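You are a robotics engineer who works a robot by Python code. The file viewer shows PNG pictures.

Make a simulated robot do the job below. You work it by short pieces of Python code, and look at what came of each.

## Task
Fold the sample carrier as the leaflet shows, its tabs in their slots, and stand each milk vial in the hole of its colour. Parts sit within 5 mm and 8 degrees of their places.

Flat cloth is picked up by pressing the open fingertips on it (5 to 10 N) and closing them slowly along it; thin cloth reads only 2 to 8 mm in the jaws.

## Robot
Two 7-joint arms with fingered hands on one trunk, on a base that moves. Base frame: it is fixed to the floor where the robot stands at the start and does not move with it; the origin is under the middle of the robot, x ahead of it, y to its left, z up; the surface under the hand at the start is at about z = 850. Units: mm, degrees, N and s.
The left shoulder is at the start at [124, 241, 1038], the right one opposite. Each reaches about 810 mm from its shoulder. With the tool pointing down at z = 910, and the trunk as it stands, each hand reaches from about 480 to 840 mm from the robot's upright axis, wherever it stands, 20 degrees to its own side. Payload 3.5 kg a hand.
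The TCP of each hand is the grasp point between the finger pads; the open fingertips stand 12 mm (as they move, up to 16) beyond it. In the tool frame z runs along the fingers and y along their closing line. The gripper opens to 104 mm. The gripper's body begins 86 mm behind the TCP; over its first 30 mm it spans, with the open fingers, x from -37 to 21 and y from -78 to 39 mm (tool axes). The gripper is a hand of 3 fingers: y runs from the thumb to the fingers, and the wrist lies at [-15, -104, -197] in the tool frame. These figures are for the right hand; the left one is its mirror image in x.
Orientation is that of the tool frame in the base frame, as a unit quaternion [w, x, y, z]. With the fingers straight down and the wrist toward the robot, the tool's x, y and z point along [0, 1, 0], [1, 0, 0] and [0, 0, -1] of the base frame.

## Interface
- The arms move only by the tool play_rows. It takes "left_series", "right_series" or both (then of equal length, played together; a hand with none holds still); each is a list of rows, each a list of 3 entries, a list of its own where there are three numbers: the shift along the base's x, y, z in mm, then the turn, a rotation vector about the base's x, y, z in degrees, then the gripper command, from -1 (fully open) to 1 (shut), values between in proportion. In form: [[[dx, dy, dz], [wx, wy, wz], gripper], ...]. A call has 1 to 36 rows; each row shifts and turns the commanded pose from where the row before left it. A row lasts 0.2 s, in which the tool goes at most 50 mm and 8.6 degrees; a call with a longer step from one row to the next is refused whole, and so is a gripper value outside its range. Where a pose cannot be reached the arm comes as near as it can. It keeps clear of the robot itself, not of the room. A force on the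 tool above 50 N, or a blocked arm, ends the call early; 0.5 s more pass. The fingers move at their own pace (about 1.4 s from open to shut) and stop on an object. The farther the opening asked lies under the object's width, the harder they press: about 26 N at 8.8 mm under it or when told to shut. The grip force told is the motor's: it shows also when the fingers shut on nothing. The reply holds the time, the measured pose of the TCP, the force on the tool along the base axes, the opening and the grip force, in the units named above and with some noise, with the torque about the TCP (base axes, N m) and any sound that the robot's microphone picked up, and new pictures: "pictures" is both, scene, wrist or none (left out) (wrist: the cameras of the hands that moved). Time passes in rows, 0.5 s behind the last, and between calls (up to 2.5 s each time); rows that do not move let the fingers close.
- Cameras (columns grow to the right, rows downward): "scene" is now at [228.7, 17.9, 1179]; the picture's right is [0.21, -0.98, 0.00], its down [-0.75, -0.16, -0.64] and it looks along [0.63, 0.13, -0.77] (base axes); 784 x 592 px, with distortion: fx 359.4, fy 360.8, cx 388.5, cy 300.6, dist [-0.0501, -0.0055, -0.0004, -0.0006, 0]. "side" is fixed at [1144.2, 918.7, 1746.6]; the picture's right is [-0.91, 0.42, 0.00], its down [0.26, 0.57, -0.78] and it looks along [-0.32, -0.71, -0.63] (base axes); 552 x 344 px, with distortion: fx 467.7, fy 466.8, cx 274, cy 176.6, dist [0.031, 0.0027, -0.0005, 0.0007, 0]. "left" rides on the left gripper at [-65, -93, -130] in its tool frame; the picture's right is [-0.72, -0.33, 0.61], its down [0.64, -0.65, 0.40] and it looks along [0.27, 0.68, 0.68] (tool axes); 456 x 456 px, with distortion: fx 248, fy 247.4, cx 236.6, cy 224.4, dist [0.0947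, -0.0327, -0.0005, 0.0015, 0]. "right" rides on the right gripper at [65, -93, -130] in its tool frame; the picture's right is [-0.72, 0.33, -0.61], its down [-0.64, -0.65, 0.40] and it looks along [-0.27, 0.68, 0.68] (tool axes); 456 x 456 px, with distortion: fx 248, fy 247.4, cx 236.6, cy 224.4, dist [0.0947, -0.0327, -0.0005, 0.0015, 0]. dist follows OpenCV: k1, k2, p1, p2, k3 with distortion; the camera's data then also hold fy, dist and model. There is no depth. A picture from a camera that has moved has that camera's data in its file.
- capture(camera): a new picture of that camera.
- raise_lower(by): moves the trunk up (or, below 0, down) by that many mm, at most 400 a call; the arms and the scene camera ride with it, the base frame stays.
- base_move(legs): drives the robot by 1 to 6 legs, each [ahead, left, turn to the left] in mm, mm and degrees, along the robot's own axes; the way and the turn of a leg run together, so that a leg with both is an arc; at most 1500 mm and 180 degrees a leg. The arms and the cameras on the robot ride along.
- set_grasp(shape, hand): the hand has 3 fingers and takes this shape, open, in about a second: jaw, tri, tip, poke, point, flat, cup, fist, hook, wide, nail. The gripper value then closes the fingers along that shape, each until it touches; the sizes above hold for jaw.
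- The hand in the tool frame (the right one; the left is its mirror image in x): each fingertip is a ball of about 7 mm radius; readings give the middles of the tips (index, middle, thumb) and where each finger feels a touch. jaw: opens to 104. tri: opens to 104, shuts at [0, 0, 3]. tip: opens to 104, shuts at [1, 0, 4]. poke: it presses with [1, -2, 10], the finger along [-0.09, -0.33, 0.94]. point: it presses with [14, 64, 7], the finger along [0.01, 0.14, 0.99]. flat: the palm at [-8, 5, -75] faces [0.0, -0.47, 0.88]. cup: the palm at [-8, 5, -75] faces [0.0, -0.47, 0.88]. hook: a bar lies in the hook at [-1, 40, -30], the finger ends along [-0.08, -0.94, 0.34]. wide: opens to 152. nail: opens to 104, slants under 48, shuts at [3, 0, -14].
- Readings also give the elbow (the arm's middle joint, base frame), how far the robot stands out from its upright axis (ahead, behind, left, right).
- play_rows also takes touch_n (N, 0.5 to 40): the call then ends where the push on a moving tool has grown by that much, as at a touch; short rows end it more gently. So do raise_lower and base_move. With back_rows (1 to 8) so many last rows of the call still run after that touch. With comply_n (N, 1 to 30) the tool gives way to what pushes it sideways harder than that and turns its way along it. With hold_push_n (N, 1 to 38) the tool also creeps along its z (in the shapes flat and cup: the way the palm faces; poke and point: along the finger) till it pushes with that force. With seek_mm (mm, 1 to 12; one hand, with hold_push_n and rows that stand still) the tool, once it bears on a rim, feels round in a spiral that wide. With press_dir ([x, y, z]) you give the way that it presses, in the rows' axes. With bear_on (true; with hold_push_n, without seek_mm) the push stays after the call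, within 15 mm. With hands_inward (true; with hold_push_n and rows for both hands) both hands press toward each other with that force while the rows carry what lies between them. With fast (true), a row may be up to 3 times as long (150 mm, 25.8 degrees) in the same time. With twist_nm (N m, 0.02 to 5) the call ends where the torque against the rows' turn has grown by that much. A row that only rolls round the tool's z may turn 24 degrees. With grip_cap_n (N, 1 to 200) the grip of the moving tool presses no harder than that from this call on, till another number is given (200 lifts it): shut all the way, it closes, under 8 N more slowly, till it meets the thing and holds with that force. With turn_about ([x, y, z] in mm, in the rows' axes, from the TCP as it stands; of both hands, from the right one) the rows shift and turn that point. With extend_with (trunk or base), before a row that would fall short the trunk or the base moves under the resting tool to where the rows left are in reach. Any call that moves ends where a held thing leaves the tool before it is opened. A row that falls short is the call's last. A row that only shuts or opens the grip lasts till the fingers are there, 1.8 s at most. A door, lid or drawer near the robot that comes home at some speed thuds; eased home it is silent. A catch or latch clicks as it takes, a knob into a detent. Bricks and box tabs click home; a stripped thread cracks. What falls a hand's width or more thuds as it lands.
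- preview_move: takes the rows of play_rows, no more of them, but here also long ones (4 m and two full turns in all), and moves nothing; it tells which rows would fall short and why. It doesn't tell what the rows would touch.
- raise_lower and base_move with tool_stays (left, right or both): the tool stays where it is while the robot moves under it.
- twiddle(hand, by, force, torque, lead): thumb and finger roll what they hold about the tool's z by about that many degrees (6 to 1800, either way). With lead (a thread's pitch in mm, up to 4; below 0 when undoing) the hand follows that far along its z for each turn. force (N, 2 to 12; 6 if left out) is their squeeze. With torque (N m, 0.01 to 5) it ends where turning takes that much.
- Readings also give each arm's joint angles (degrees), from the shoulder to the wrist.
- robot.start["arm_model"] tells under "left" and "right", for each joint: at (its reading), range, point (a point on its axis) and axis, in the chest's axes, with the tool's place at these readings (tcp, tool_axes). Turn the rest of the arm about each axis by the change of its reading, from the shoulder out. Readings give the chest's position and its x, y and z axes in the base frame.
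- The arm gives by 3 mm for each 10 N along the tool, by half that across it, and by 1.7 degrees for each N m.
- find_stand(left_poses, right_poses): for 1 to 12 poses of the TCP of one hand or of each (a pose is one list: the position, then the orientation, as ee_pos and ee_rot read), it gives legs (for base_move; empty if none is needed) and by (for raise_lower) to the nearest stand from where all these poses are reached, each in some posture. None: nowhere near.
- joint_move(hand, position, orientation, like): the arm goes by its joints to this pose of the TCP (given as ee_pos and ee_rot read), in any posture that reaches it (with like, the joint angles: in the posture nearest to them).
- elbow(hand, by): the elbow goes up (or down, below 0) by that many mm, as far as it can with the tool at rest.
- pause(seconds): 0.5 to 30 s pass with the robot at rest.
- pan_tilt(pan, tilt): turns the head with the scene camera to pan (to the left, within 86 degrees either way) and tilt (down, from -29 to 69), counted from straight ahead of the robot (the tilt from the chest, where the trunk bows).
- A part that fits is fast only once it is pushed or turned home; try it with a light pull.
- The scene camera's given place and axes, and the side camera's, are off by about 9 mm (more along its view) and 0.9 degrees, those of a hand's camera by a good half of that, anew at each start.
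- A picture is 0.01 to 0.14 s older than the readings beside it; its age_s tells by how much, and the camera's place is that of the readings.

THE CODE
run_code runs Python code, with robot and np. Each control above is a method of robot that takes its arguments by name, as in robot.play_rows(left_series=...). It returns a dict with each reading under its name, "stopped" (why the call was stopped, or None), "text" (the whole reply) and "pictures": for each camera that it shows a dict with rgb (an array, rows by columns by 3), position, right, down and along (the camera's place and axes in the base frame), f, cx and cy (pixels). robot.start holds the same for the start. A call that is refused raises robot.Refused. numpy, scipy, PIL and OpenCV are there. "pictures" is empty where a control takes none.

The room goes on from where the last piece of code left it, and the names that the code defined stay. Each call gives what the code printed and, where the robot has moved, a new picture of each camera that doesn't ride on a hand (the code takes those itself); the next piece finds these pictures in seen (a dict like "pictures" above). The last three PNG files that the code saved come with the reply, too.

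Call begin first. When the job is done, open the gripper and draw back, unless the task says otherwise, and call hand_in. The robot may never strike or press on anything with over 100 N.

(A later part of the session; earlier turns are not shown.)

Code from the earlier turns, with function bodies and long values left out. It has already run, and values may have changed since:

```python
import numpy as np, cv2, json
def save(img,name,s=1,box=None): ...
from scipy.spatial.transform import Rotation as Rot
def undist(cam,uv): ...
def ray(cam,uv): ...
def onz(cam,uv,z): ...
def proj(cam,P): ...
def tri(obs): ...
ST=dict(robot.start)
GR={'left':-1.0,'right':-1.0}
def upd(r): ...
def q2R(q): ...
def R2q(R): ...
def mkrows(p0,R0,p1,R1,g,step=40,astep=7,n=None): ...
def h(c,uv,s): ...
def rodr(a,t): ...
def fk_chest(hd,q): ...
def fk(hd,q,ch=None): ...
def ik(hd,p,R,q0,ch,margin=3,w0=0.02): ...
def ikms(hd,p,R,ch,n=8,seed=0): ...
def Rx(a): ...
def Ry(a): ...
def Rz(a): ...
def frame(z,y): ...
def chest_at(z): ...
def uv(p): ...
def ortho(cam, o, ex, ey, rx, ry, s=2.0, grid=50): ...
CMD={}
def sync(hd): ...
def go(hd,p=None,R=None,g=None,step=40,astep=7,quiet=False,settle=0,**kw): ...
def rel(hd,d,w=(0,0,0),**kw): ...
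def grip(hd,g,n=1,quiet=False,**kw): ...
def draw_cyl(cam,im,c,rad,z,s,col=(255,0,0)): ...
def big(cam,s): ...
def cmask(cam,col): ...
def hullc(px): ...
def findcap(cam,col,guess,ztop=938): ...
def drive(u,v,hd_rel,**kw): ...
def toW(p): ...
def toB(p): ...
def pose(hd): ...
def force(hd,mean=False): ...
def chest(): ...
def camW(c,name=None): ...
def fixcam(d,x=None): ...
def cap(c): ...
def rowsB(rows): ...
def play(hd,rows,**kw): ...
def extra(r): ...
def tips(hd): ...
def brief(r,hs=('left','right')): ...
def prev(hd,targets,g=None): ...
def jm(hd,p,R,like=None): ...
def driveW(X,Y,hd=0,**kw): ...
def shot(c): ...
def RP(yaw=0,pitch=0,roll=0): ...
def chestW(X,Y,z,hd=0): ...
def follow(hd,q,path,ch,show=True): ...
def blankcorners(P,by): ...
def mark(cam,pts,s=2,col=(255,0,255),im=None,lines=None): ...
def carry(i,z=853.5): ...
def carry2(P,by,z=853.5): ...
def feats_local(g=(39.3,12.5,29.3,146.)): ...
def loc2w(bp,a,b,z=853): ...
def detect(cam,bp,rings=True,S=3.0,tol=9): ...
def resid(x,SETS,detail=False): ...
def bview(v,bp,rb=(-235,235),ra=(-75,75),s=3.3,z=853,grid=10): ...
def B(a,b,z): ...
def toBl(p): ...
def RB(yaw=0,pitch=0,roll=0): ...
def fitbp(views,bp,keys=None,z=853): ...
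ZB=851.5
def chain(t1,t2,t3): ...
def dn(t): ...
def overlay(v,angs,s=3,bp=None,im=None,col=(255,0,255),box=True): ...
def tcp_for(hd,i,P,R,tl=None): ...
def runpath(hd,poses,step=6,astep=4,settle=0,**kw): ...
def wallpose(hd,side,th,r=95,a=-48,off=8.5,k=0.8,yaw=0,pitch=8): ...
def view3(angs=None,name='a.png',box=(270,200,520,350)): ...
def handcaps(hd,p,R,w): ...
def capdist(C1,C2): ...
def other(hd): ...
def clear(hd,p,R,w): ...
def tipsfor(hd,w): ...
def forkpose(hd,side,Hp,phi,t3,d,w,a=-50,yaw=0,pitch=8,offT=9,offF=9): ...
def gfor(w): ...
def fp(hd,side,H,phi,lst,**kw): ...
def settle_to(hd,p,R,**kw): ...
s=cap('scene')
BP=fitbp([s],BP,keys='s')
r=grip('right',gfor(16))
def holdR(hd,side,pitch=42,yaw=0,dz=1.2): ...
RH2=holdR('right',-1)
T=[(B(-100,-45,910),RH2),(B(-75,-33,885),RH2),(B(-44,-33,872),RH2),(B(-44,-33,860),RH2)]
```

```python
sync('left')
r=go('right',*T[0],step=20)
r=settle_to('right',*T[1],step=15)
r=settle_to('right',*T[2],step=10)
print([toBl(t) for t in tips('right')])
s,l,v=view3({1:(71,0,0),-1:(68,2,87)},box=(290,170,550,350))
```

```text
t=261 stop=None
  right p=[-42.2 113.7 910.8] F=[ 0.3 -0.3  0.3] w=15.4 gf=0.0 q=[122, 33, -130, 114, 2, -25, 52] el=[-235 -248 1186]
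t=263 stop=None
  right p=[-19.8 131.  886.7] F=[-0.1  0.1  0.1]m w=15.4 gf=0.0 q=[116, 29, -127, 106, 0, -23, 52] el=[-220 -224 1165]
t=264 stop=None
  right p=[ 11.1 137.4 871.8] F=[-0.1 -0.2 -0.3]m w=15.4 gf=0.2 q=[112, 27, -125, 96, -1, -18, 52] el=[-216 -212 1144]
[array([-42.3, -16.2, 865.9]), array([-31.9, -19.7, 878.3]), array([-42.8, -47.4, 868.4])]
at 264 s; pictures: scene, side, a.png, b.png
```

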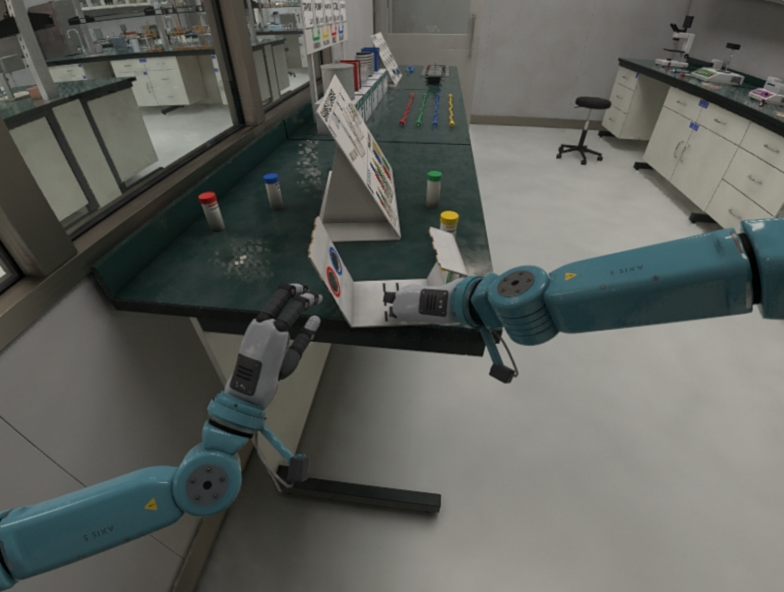

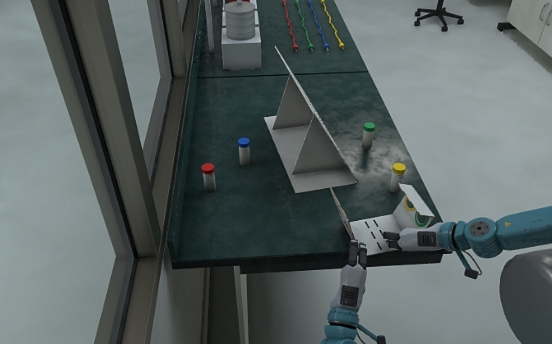

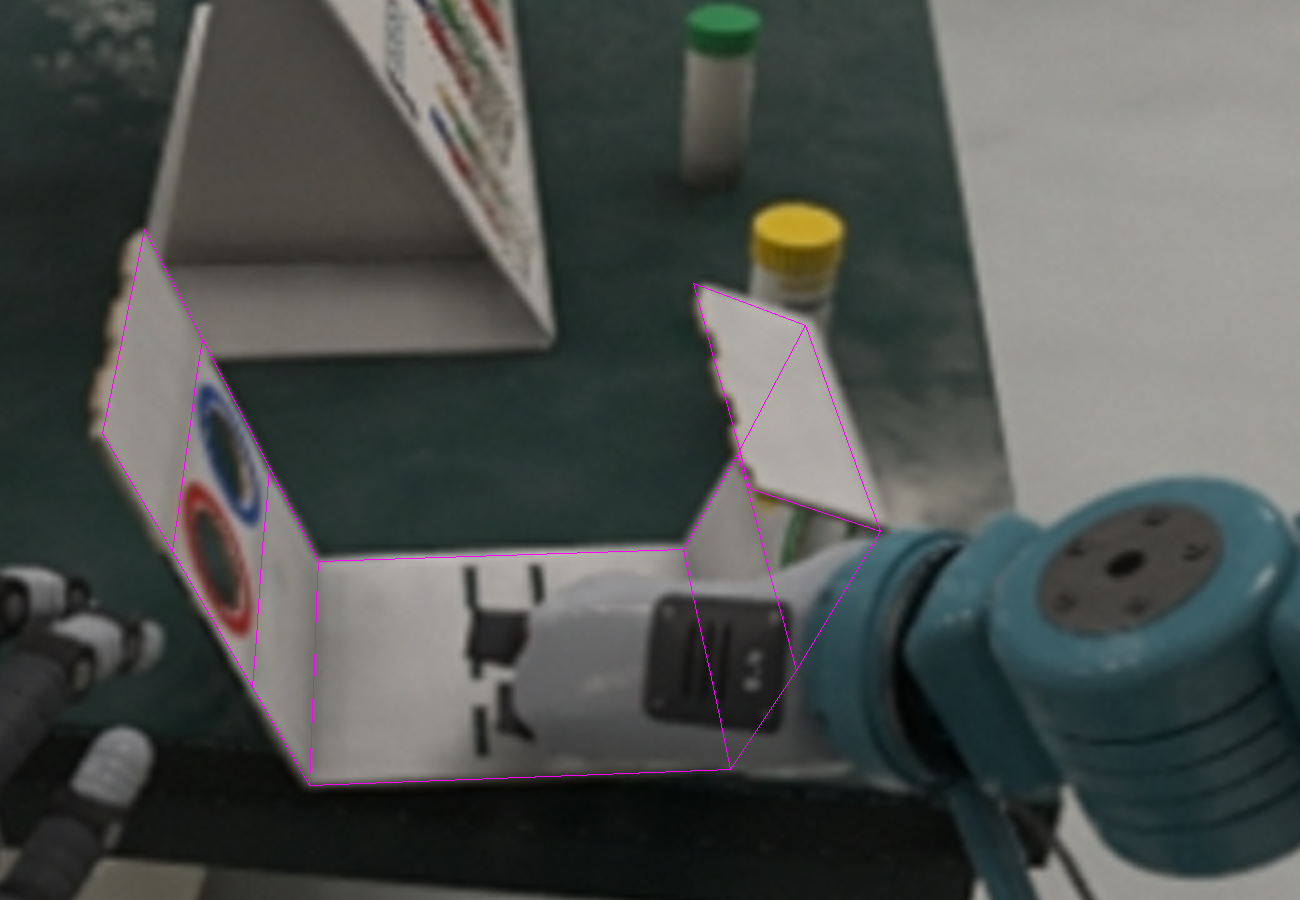

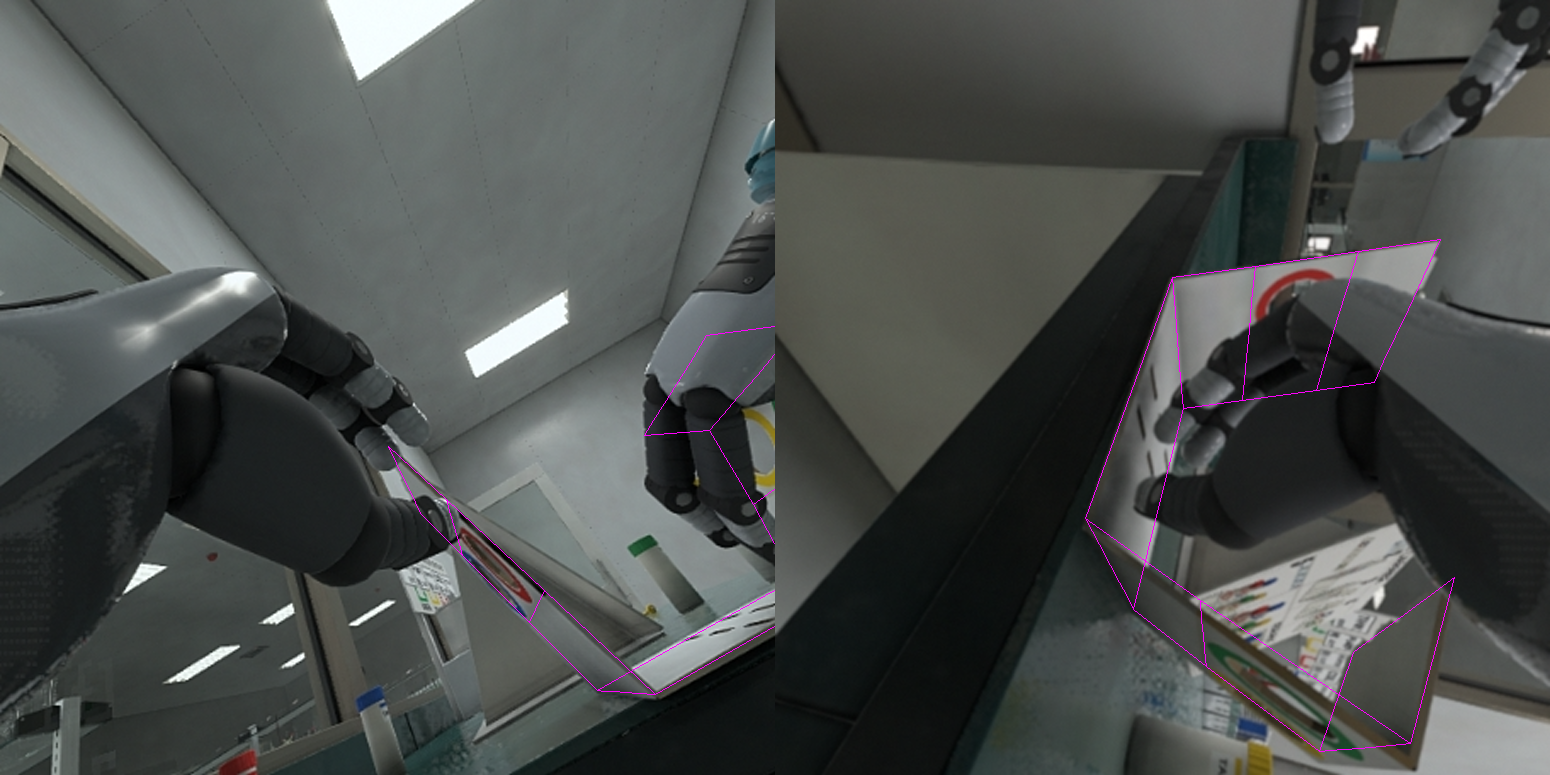

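```python
RH2=RB(0,42,-77.5)
r=go('right',B(-43,-35.5,870),RH2,settle=1,quiet=True)
r=go('right',B(-43,-35.5,858),RH2,step=1.5,touch_n=4)
r=grip('right',GR['right'],n=8,hold_push_n=12,press_dir=[0,0,-1],bear_on=True)
print([toBl(t) for t in tips('right')])
H3L=chain(71,0,0)[2];print(H3L)
VERB=True
kw=dict(offT=8,offF=10.5,a=-48)
PL1=[(0,7,24,15),(15,7,24,15),(30,8,24,14),(45,9,24,12),(60,10,24,10),(75,11,24,8),(85,12,24,6)]
F1=fp('left',1,H3L,71,PL1,**kw)
pre=[forkpose('left',1,H3L,71,0,7,24,a=a,yaw=15,offT=12,offF=14)[:2] for a in(-110,-85,-48)]
t=prev('left',pre+[x[:2] for x in F1])
```

```text
t=267 stop=stopped in row 7 (right hand): the force on the tool changed by as much as was asked; the commanded pose now lies on the row's line, as far along as the tool got
  right p=[ 12.4 136.9 865.8] F=[0.5 0.1 2.4] w=16.3 gf=0.1 q=[109, 28, -123, 96, -3, -19, 52] el=[-215 -219 1131]
     touch [None, None, [20.6, 119.8, 852.6]]
t=269 stop=None
  right p=[ 11.6 137.1 865.4] F=[-0.5  0.5  9.7]m w=15.9 gf=1.0 q=[107, 28, -122, 96, -4, -20, 52] el=[-216 -220 1122]
     touch [[13.8, 154.7, 853.1], None, [18.9, 125.7, 853.7]]
  # right_still pressing with: 12
[array([-41.1, -17.6, 861.4]), array([-31.9, -21.4, 873.9]), array([-42.7, -44.5, 862.8])]
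[103.  948.7]
0 7 24 rho -59 r 25 mid(15,24) ai -36 mx 20 thumb-flap 8 (66.8, 2, 4)
15 7 24 rho -47 r 27 mid(16,23) ai -37 mx 18 thumb-flap 10 (64.4, 10, 7)
30 8 24 rho -34 r 28 mid(17,23) ai -38 mx 16 thumb-flap 11 (61.9, 10, 7)
45 9 24 rho -20 r 30 mid(18,22) ai -40 mx 15 thumb-flap 12 (64.0, 10, 7)
60 10 24 rho -6 r 33 mid(21,22) ai -42 mx 15 thumb-flap 13 (72.6, 10, 7)
75 11 24 rho 10 r 36 mid(24,22) ai -44 mx 15 thumb-flap 13 (79.9, 2, 4)
85 12 24 rho 20 r 38 mid(26,22) ai -44 mx 15 thumb-flap 13 (78.9, 4, 8)
every row is in reach
at 269 s; pictures: scene, side
```

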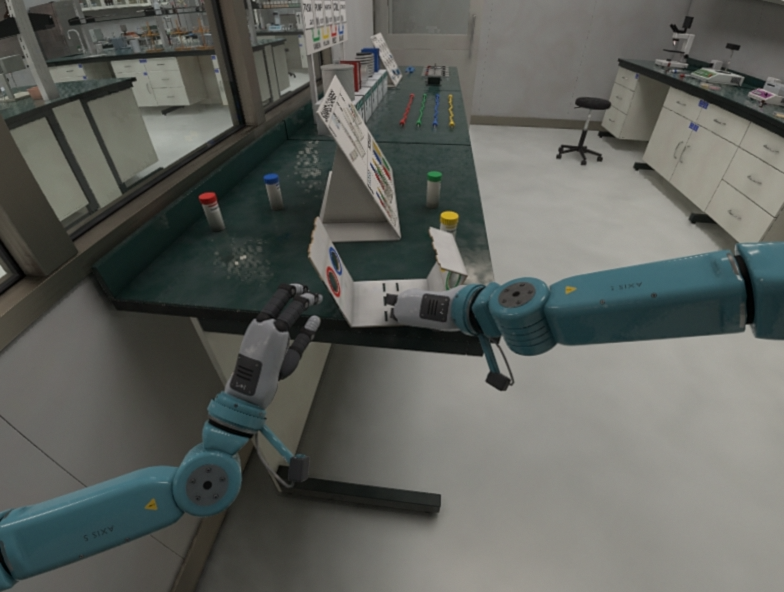

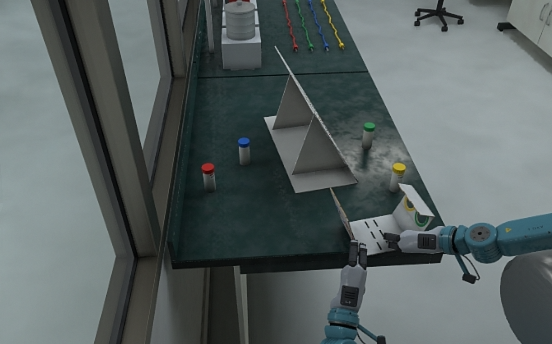

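```python
def idxpose(hd,side,Hp,phi,t3,r,w,a=-42,yaw=0,pitch=8,offF=10.5,offT=9.5,rho=None):
    tl=tipsfor(hd,w);dW,nW=dn(phi);dF,nF=dn(phi+t3);I=np.array(Hp)+r*dF-offF*nF
    def mk(rh):
        R=RB(-yaw*side,pitch,side*rh);return B(a,side*I[0],I[1])-R@tl[0],R
    def loc(p,R,i):
        q=toBl(p+R@tl[i]);return np.array([side*q[1],q[2]])-Hp,q[0]
    if rho is None:
        rs=np.arange(phi-150,phi-10,0.5);rho=rs[int(np.argmin([abs(loc(*mk(x),2)[0]@nW-offT) for x in rs]))]
    p,R=mk(rho);t,at=loc(p,R,2);m,am=loc(p,R,1)
    if VERB: print('t3 %.0f rho %.0f thumb d %.0f off %.0f a %.0f toflap %.0f mid(%.0f,%.0f)'%(t3,rho,-t@dW,t@nW,at,t@nF,m@dF,-m@nF),clear(hd,p,R,w))
    return p,R
r=grip('left',gfor(28),quiet=True);r=grip('left',gfor(20));w=ST['left_gripper_width'];print(ST['left_fingertips'])
w=20
F1=[idxpose('left',1,H3L,71,t3,rr,w,yaw=yw,offT=8.5) for t3,rr,yw in((0,21,5),(15,23,5),(30,25,4),(45,27,3),(60,29,2),(75,31,1),(85,32,0))]
H3b=chain(70,0,0)[2]
F2=[idxpose('left',1,H3b,70,t3,rr,w,yaw=0,offT=10) for t3,rr in((95,33),(105,34),(115,34.5),(124,35))]
pre=[idxpose('left',1,H3L,71,0,13,w,a=a,yaw=5,offT=11.5,offF=13.5) for a in(-105,-80,-42)]
t=prev('left',pre+F1+F2)
r=settle_to('left',*pre[0]);r=settle_to('left',*pre[1],step=10)
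print([toBl(t) for t in tips('left')])
s,l,v=view3({1:(71,0,0),-1:(68,2,87)},box=(290,170,550,350))
```

```text
t=271 stop=None
  left p=[-91.2 268.3 942.7] F=[0.4 0.2 0.2]m w=20.5 gf=0.0 q=[42, 45, -67, 112, -90, -51, 127] el=[-467  551  916]
  # right_still pressing with: 12
[[-5.9, 16.2, 4.1], [11.8, 16.8, 3.2], [0.1, -16.0, 2.5]]
t3 0 rho -62 thumb d 8 off 8 a -48 toflap 8 mid(10,23) (46.1, 10, 7)
t3 15 rho -50 thumb d 7 off 8 a -49 toflap 10 mid(11,23) (38.3, 10, 7)
t3 30 rho -38 thumb d 7 off 8 a -48 toflap 11 mid(13,22) (34.7, 10, 7)
t3 45 rho -24 thumb d 8 off 9 a -48 toflap 12 mid(14,22) (39.8, 10, 7)
t3 60 rho -10 thumb d 9 off 8 a -48 toflap 12 mid(16,21) (51.5, 10, 7)
t3 75 rho 4 thumb d 11 off 8 a -48 toflap 13 mid(18,21) (65.8, 10, 7)
t3 85 rho 11 thumb d 13 off 9 a -48 toflap 14 mid(18,20) (72.0, 2, 4)
t3 95 rho 13 thumb d 18 off 10 a -48 toflap 17 mid(18,19) (71.0, 2, 4)
t3 105 rho 17 thumb d 22 off 10 a -47 toflap 19 mid(18,17) (68.7, 7, 7)
t3 115 rho 18 thumb d 29 off 10 a -47 toflap 22 mid(18,14) (64.0, 7, 7)
t3 124 rho 16 thumb d 35 off 10 a -47 toflap 24 mid(18,11) (60.5, 7, 7)
t3 0 rho -74 thumb d 11 off 11 a -111 toflap 11 mid(-1,24) (63.0, 2, 7)
t3 0 rho -74 thumb d 11 off 11 a -86 toflap 11 mid(-1,24) (54.0, 2, 7)
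t3 0 rho -74 thumb d 11 off 11 a -48 toflap 11 mid(-1,24) (49.8, 2, 7)
every row is in reach
t=275 stop=None
  left p=[-80.4 261.6 947. ] F=[-0.1 -0.2 -0.1]m w=21.6 gf=0.1 q=[31, 1, -50, 106, -76, -89, 136] el=[-449  341  834]
  # right_still pressing with: 12
t=277 stop=None
  left p=[-55.2 265.6 946.6] F=[ 0.6  0.3 -0.4]m w=21.6 gf=0.1 q=[34, -1, -48, 100, -74, -86, 138] el=[-438  333  841]
  # right_still pressing with: 12
[array([-78.4, 119.5, 956.3]), array([-81.5, 124.7, 939.3]), array([-84.8,  88.5, 941.3])]
at 277 s; pictures: scene, side, a.png, b.png
```

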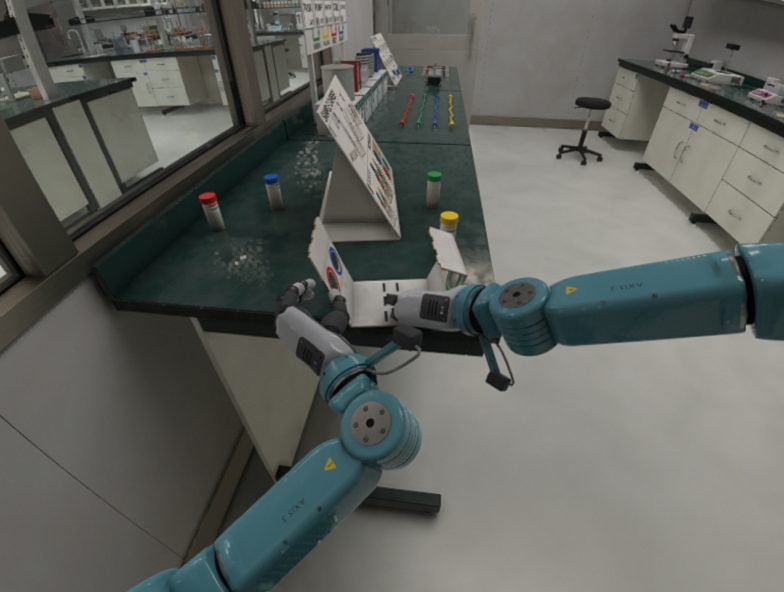

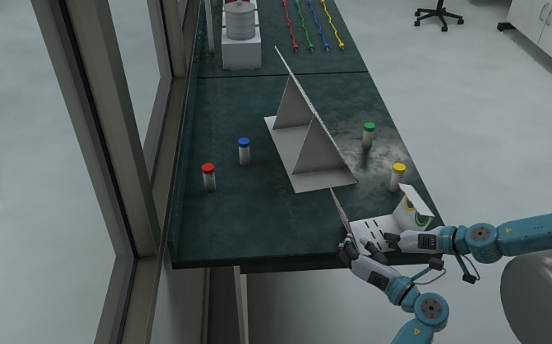

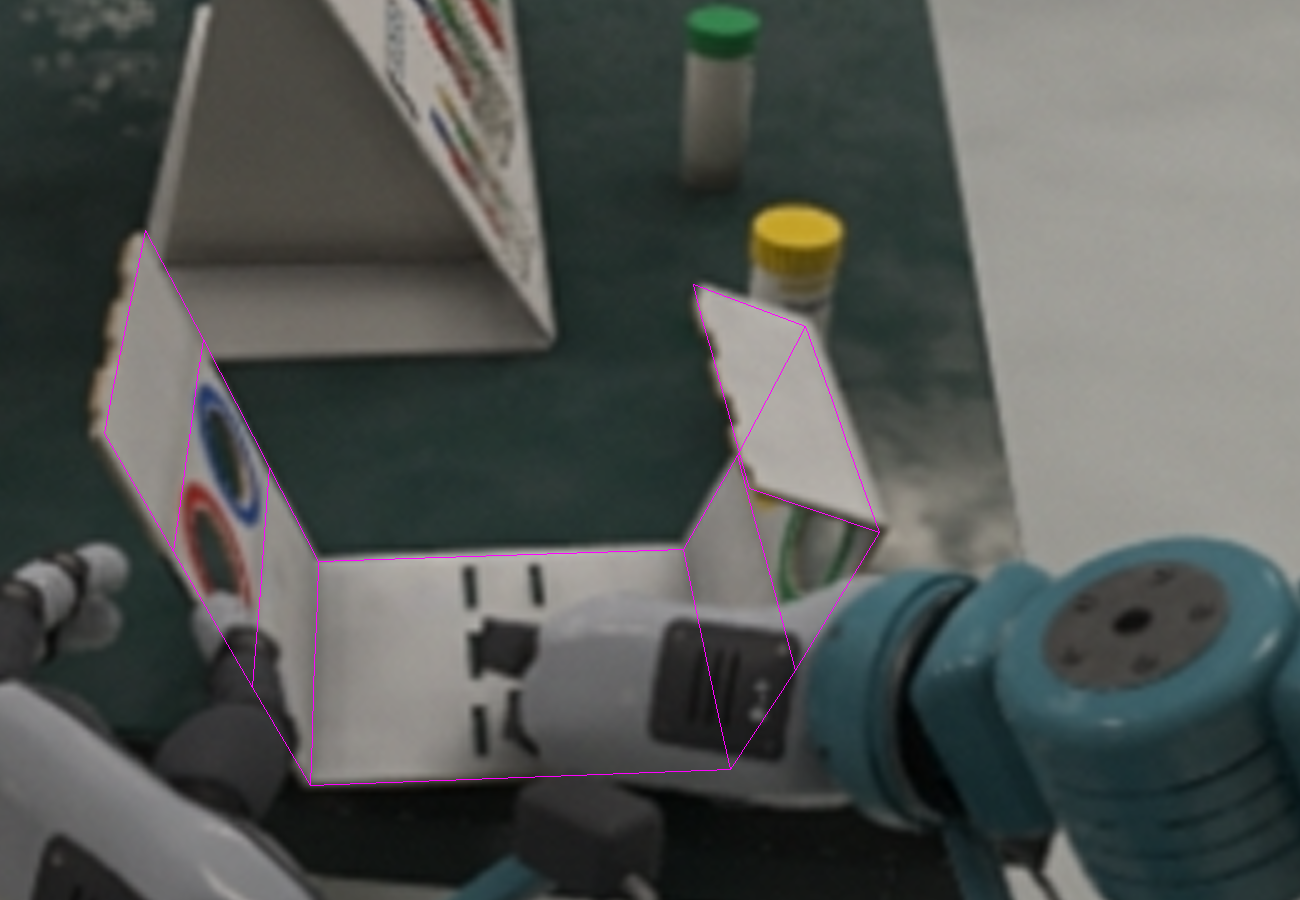

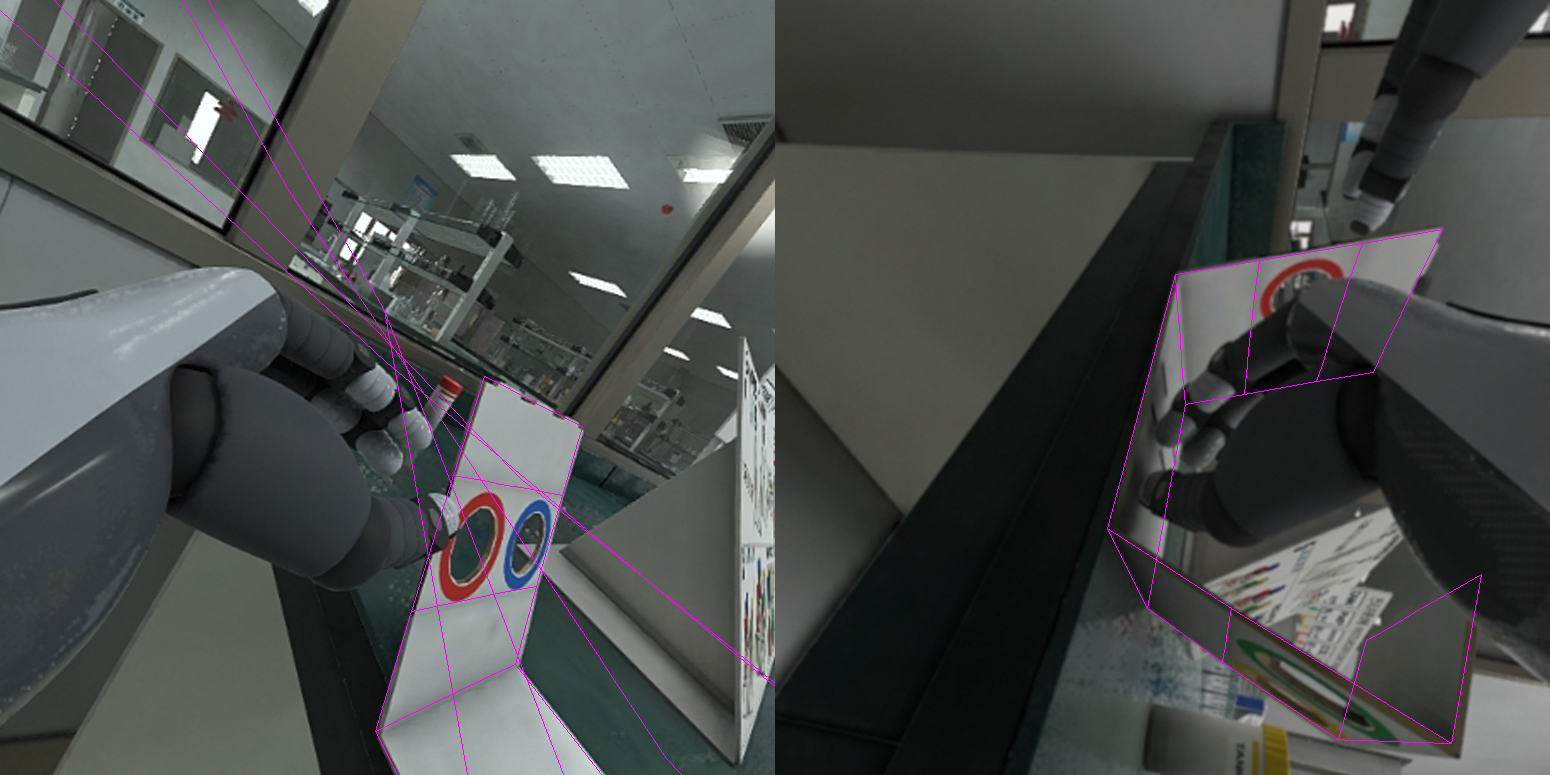

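```python
def overlay(v,angs,s=3,bp=None,im=None,col=(255,0,255)):
    bp=BP if bp is None else bp
    if im is None: im=big(v,s)
    def line(P):
        P=np.array(P);Q=np.vstack([np.linspace(P[i],P[i+1],6) for i in range(len(P)-1)])
        d=(Q-v['position']);ok=(d@v['along'])>0.55*np.linalg.norm(d,axis=1)
        px=(proj(v,Q)+0.5)*s-0.5
        for i in range(len(Q)-1):
            if ok[i] and ok[i+1]: cv2.line(im,tuple(np.round(px[i]).astype(int).tolist()),tuple(np.round(px[i+1]).astype(int).tolist()),col,1)
    for side,an in angs.items():
        pts=[np.array([0,ZB])]+chain(*an)
        for a in(-60,60): line([loc2w(bp,a,side*p[0],p[1]) for p in pts])
        for p in pts[1:]: line([loc2w(bp,a,side*p[0],p[1]) for a in(-60,60)])
    return im
r=go('left',*pre[2],step=8)
r=runpath('left',F1,step=3,astep=3.5,settle=3);brief(r)
print([toBl(t) for t in tips('left')])
s,l,v=view3({1:(71,0,85),-1:(68,2,87)},box=(290,170,550,350))
```

```text
t=278 stop=None
  left p=[-17.8 271.7 947.8] F=[-0.2 -0.6  0.8] w=21.6 gf=0.2 q=[39, -2, -46, 93, -71, -84, 141] el=[-412  335  858]
  # right_still pressing with: 12
t=284 stop=None
  left p=[-14.1 253.7 959. ] F=[-0.1 -0.5  3.6]m w=19.7 gf=0.1 q=[48, 24, -64, 99, -79, -60, 91] el=[-406  461  888]
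     touch [[-5.8, 242.9, 969.8], None, [-26.0, 263.3, 933.5]]
  right p=[ 11.2 135.8 865.2] F=[ 0.   0.5 12.2]m w=14.4 gf=0.3 q=[107, 28, -121, 96, -4, -20, 52] el=[-217 -220 1124]
     touch [[12.7, 153.3, 853.0], None, [19.4, 122.1, 853.6]]
  # right_still pressing with: 12
[array([-40.7,  77.2, 973.5]), array([-41.4,  94.9, 977.1]), array([-46. ,  90.1, 939.1])]
at 284 s; pictures: scene, side, a.png, b.png
```

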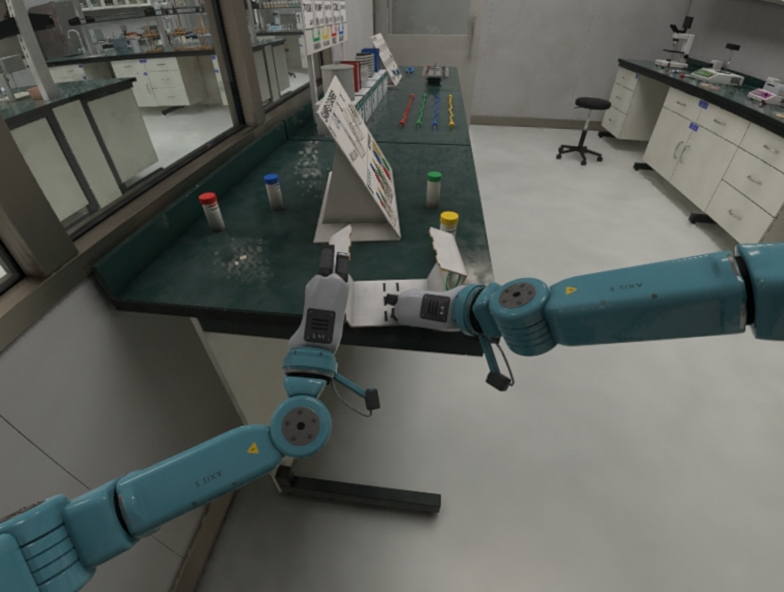

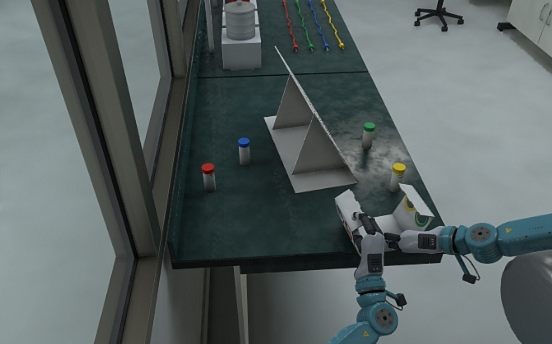

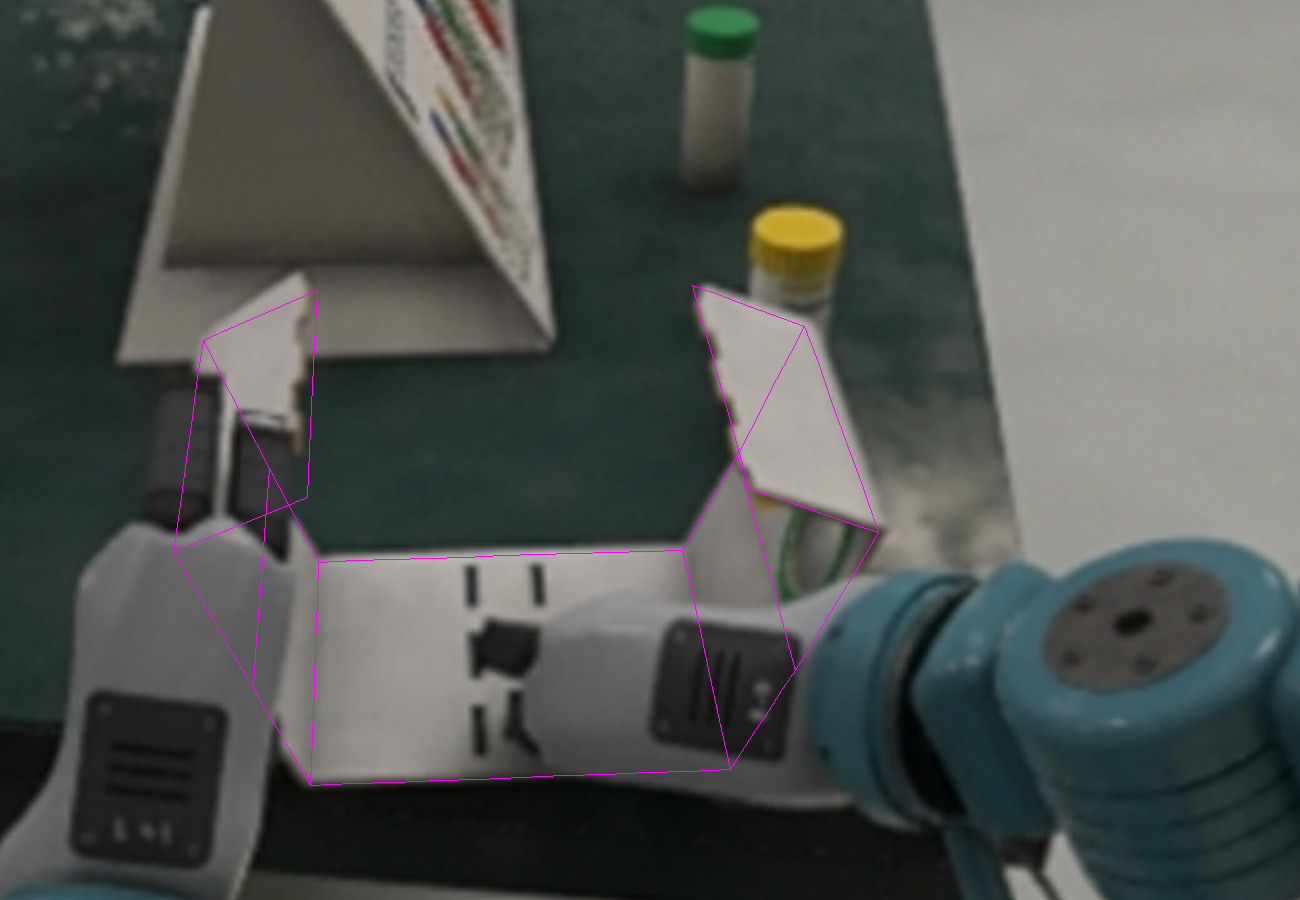

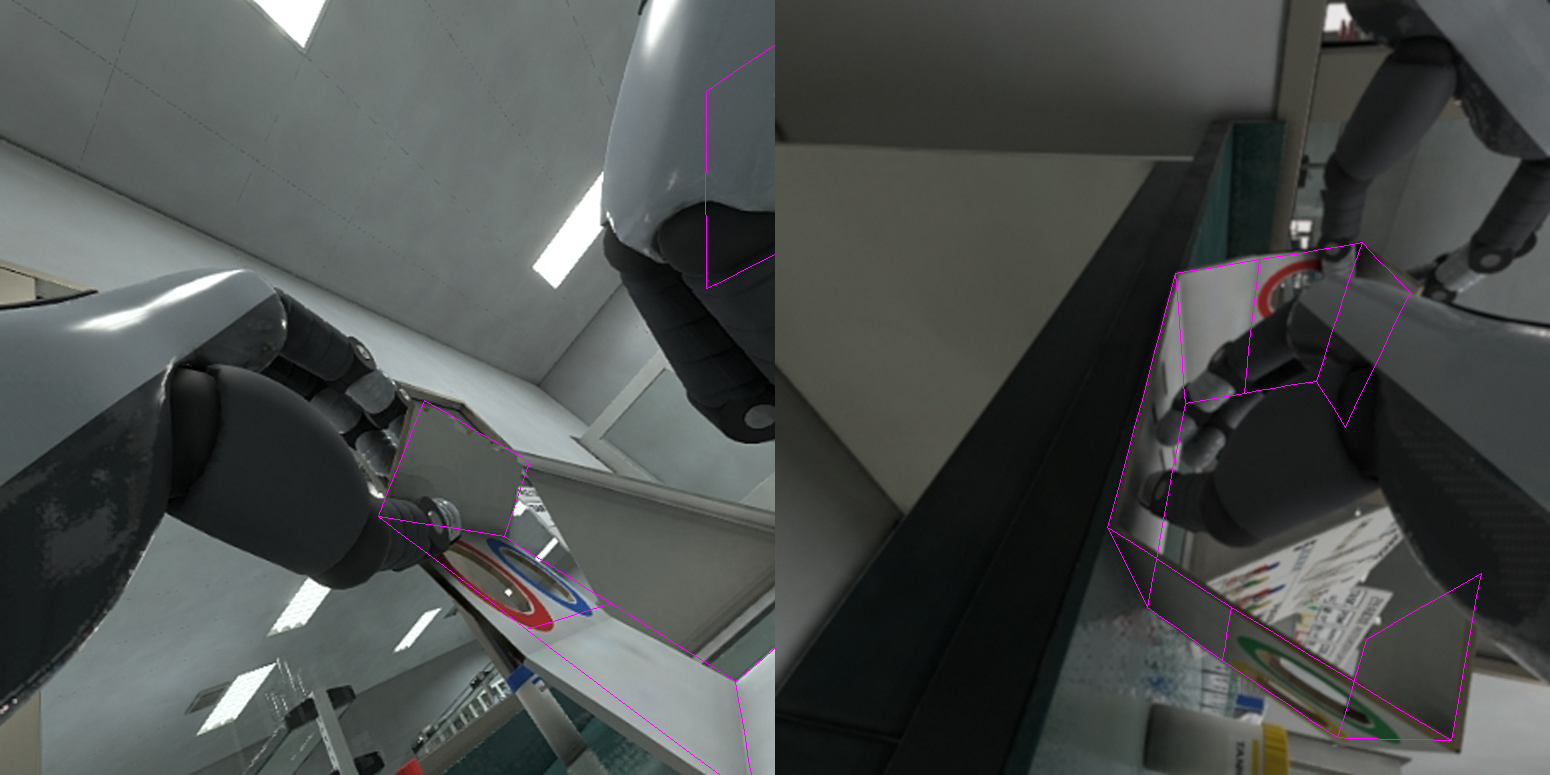

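```python
r=runpath('left',F2,step=2.5,astep=3,settle=3);brief(r)
print([toBl(t) for t in tips('left')])
s,l,v=view3({1:(66,7,118),-1:(68,2,87)},box=(290,170,550,350))
```

```text
t=288 stop=None
  left p=[-12.2 245.9 937.1] F=[-0.6 -0.8  3.3]m w=17.4 gf=0.0 q=[48, 24, -66, 96, -82, -58, 92] el=[-404  465  888]
     touch [[-5.4, 237.6, 944.9], None, [-26.3, 257.4, 914.2]]
  right p=[ 11.2 135.7 865.2] F=[-0.1  0.5 12.2]m w=14.4 gf=0.2 q=[107, 28, -121, 96, -4, -20, 52] el=[-217 -220 1124]
     touch [[13.5, 153.7, 853.0], None, [19.5, 122.3, 853.6]]
  # right_still pressing with: 12
[array([-40. ,  68.6, 950.2]), array([-40.9,  85.3, 955.9]), array([-45.6,  82.8, 919. ])]
at 288 s; pictures: scene, side, a.png, b.png
```

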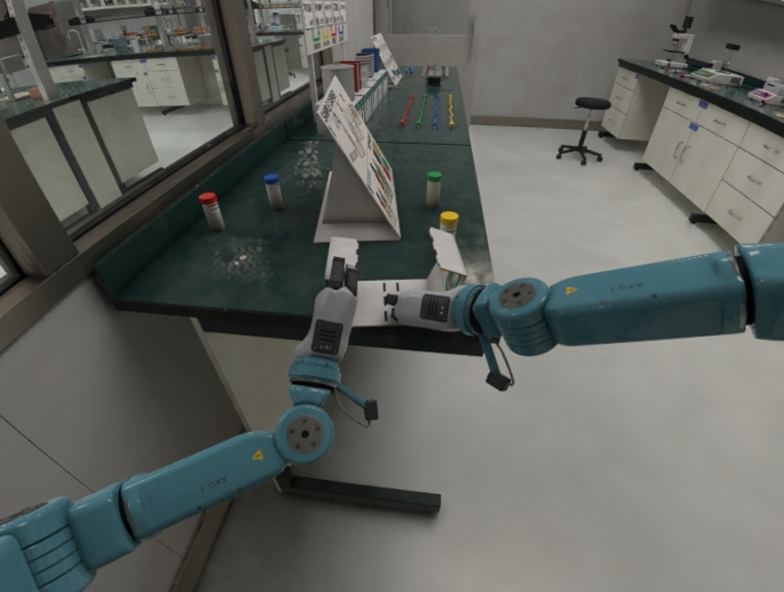

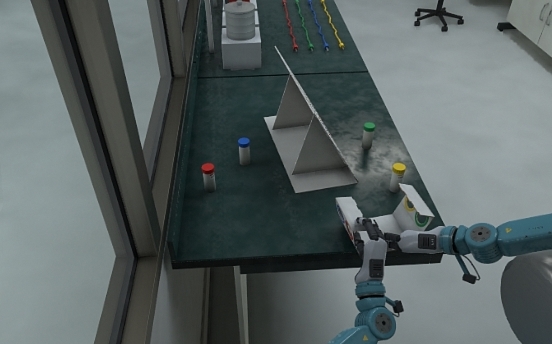

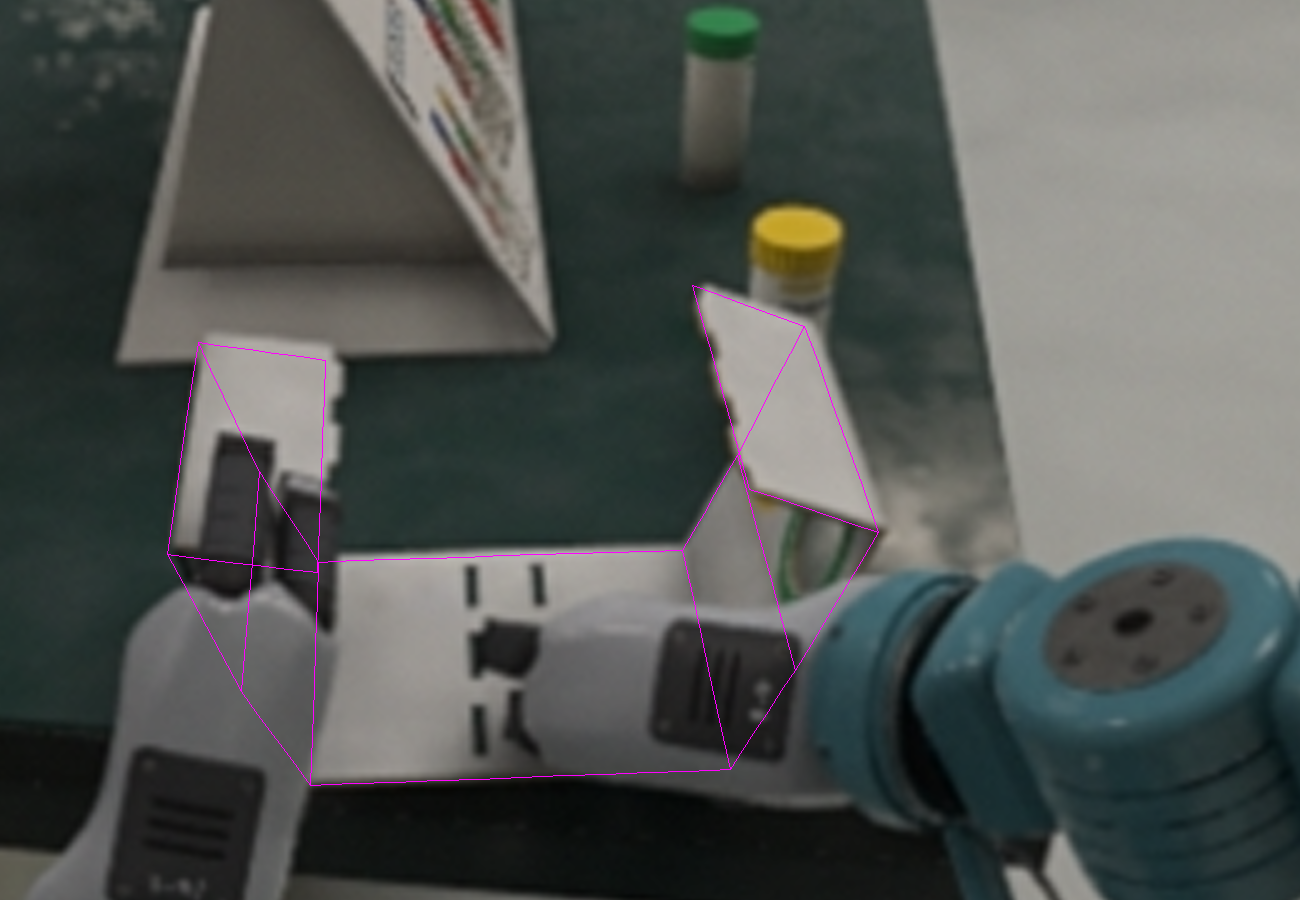

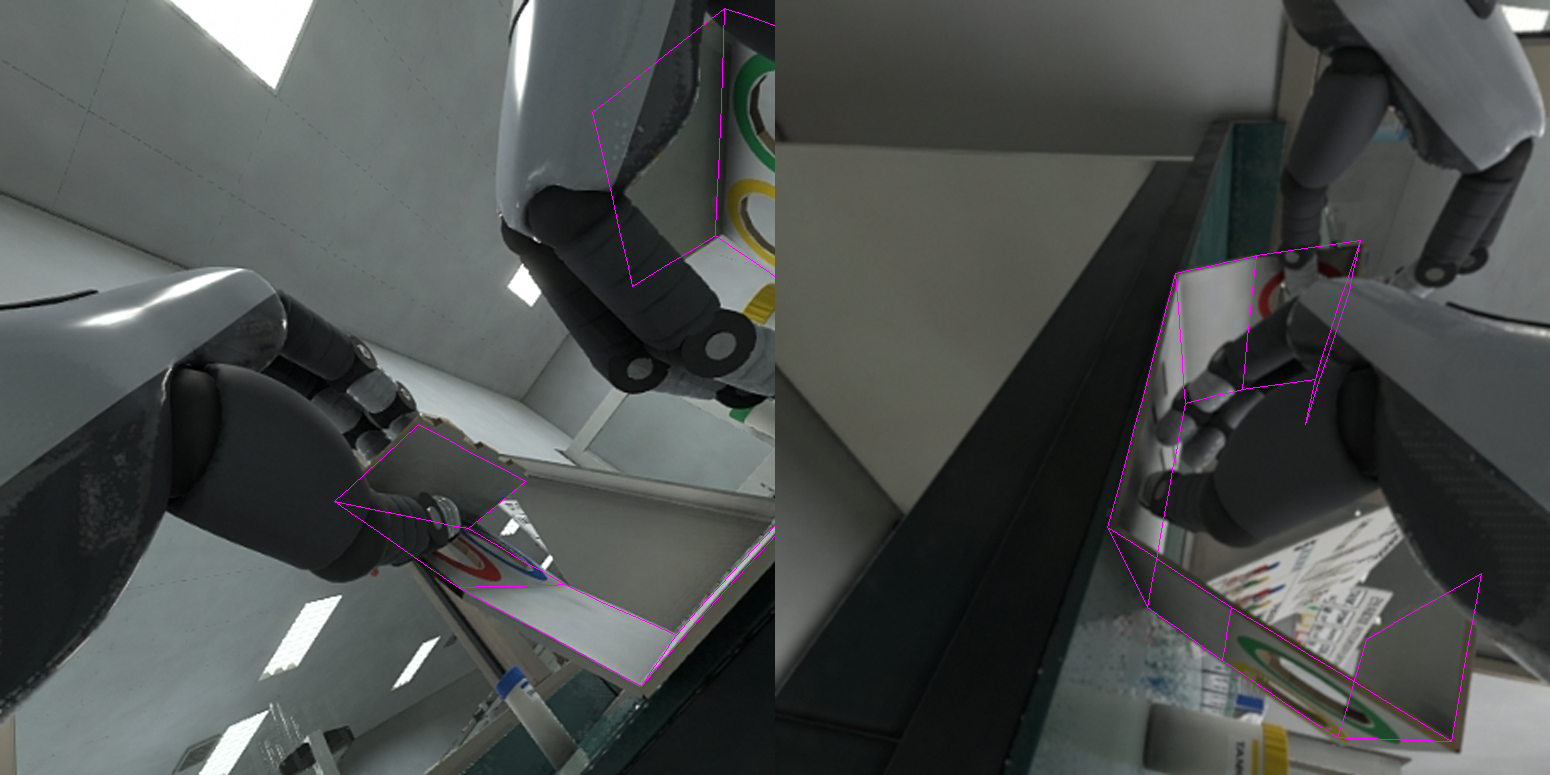

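```python
def about(hd,P,w,d=(0,0,0)):
    p,R=CMD[hd];Q=Rot.from_rotvec(w,degrees=True).as_matrix();return P+Q@(p-P)+np.array(d,float),Q@R
ea=Rz(BP[2])[:,0];eb=Rz(BP[2])[:,1]
r=go('left',*about('left',tips('left')[0],-3*ea,[0,0,-6.5]),step=1.5,settle=3)
s,l,v=view3({1:(65,10,123),-1:(68,2,87)},box=(290,170,550,350),name='c.png')
r=rel('left',[0,0,30],step=3,settle=1)
print([toBl(t) for t in tips('left')])
r=rel('left',-45*ea+[0,0,2],step=8,settle=2)
s,l,v=view3({1:(68,5,87),-1:(68,2,87)},box=(290,170,550,350))
```

```text
t=290 stop=None
  left p=[-11.3 244.3 932. ] F=[-0.9  0.2  3.5]m w=20.6 gf=0.0 q=[47, 23, -66, 94, -83, -60, 95] el=[-407  456  880]
     touch [[-3.2, 238.2, 941.0], [-5.7, 253.6, 946.7], None]
  # right_still pressing with: 12
t=292 stop=None
  left p=[-11.4 244.7 959.2] F=[0.1 0.5 0.2] w=21.4 gf=0.0 q=[49, 24, -65, 98, -78, -59, 89] el=[-399  465  888]
  # right_still pressing with: 12
[array([-40.2,  67.7, 973. ]), array([-39.3,  84.1, 977.4]), array([-45.1,  80.9, 940.8])]
t=294 stop=None
  left p=[-55.4 235.6 960.6] F=[-0.4  0.2  0.2]m w=21.4 gf=0.2 q=[44, 26, -66, 108, -79, -62, 84] el=[-422  470  878]
  # right_still pressing with: 12
at 294 s; pictures: scene, side, c.png, a.png, b.png
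```

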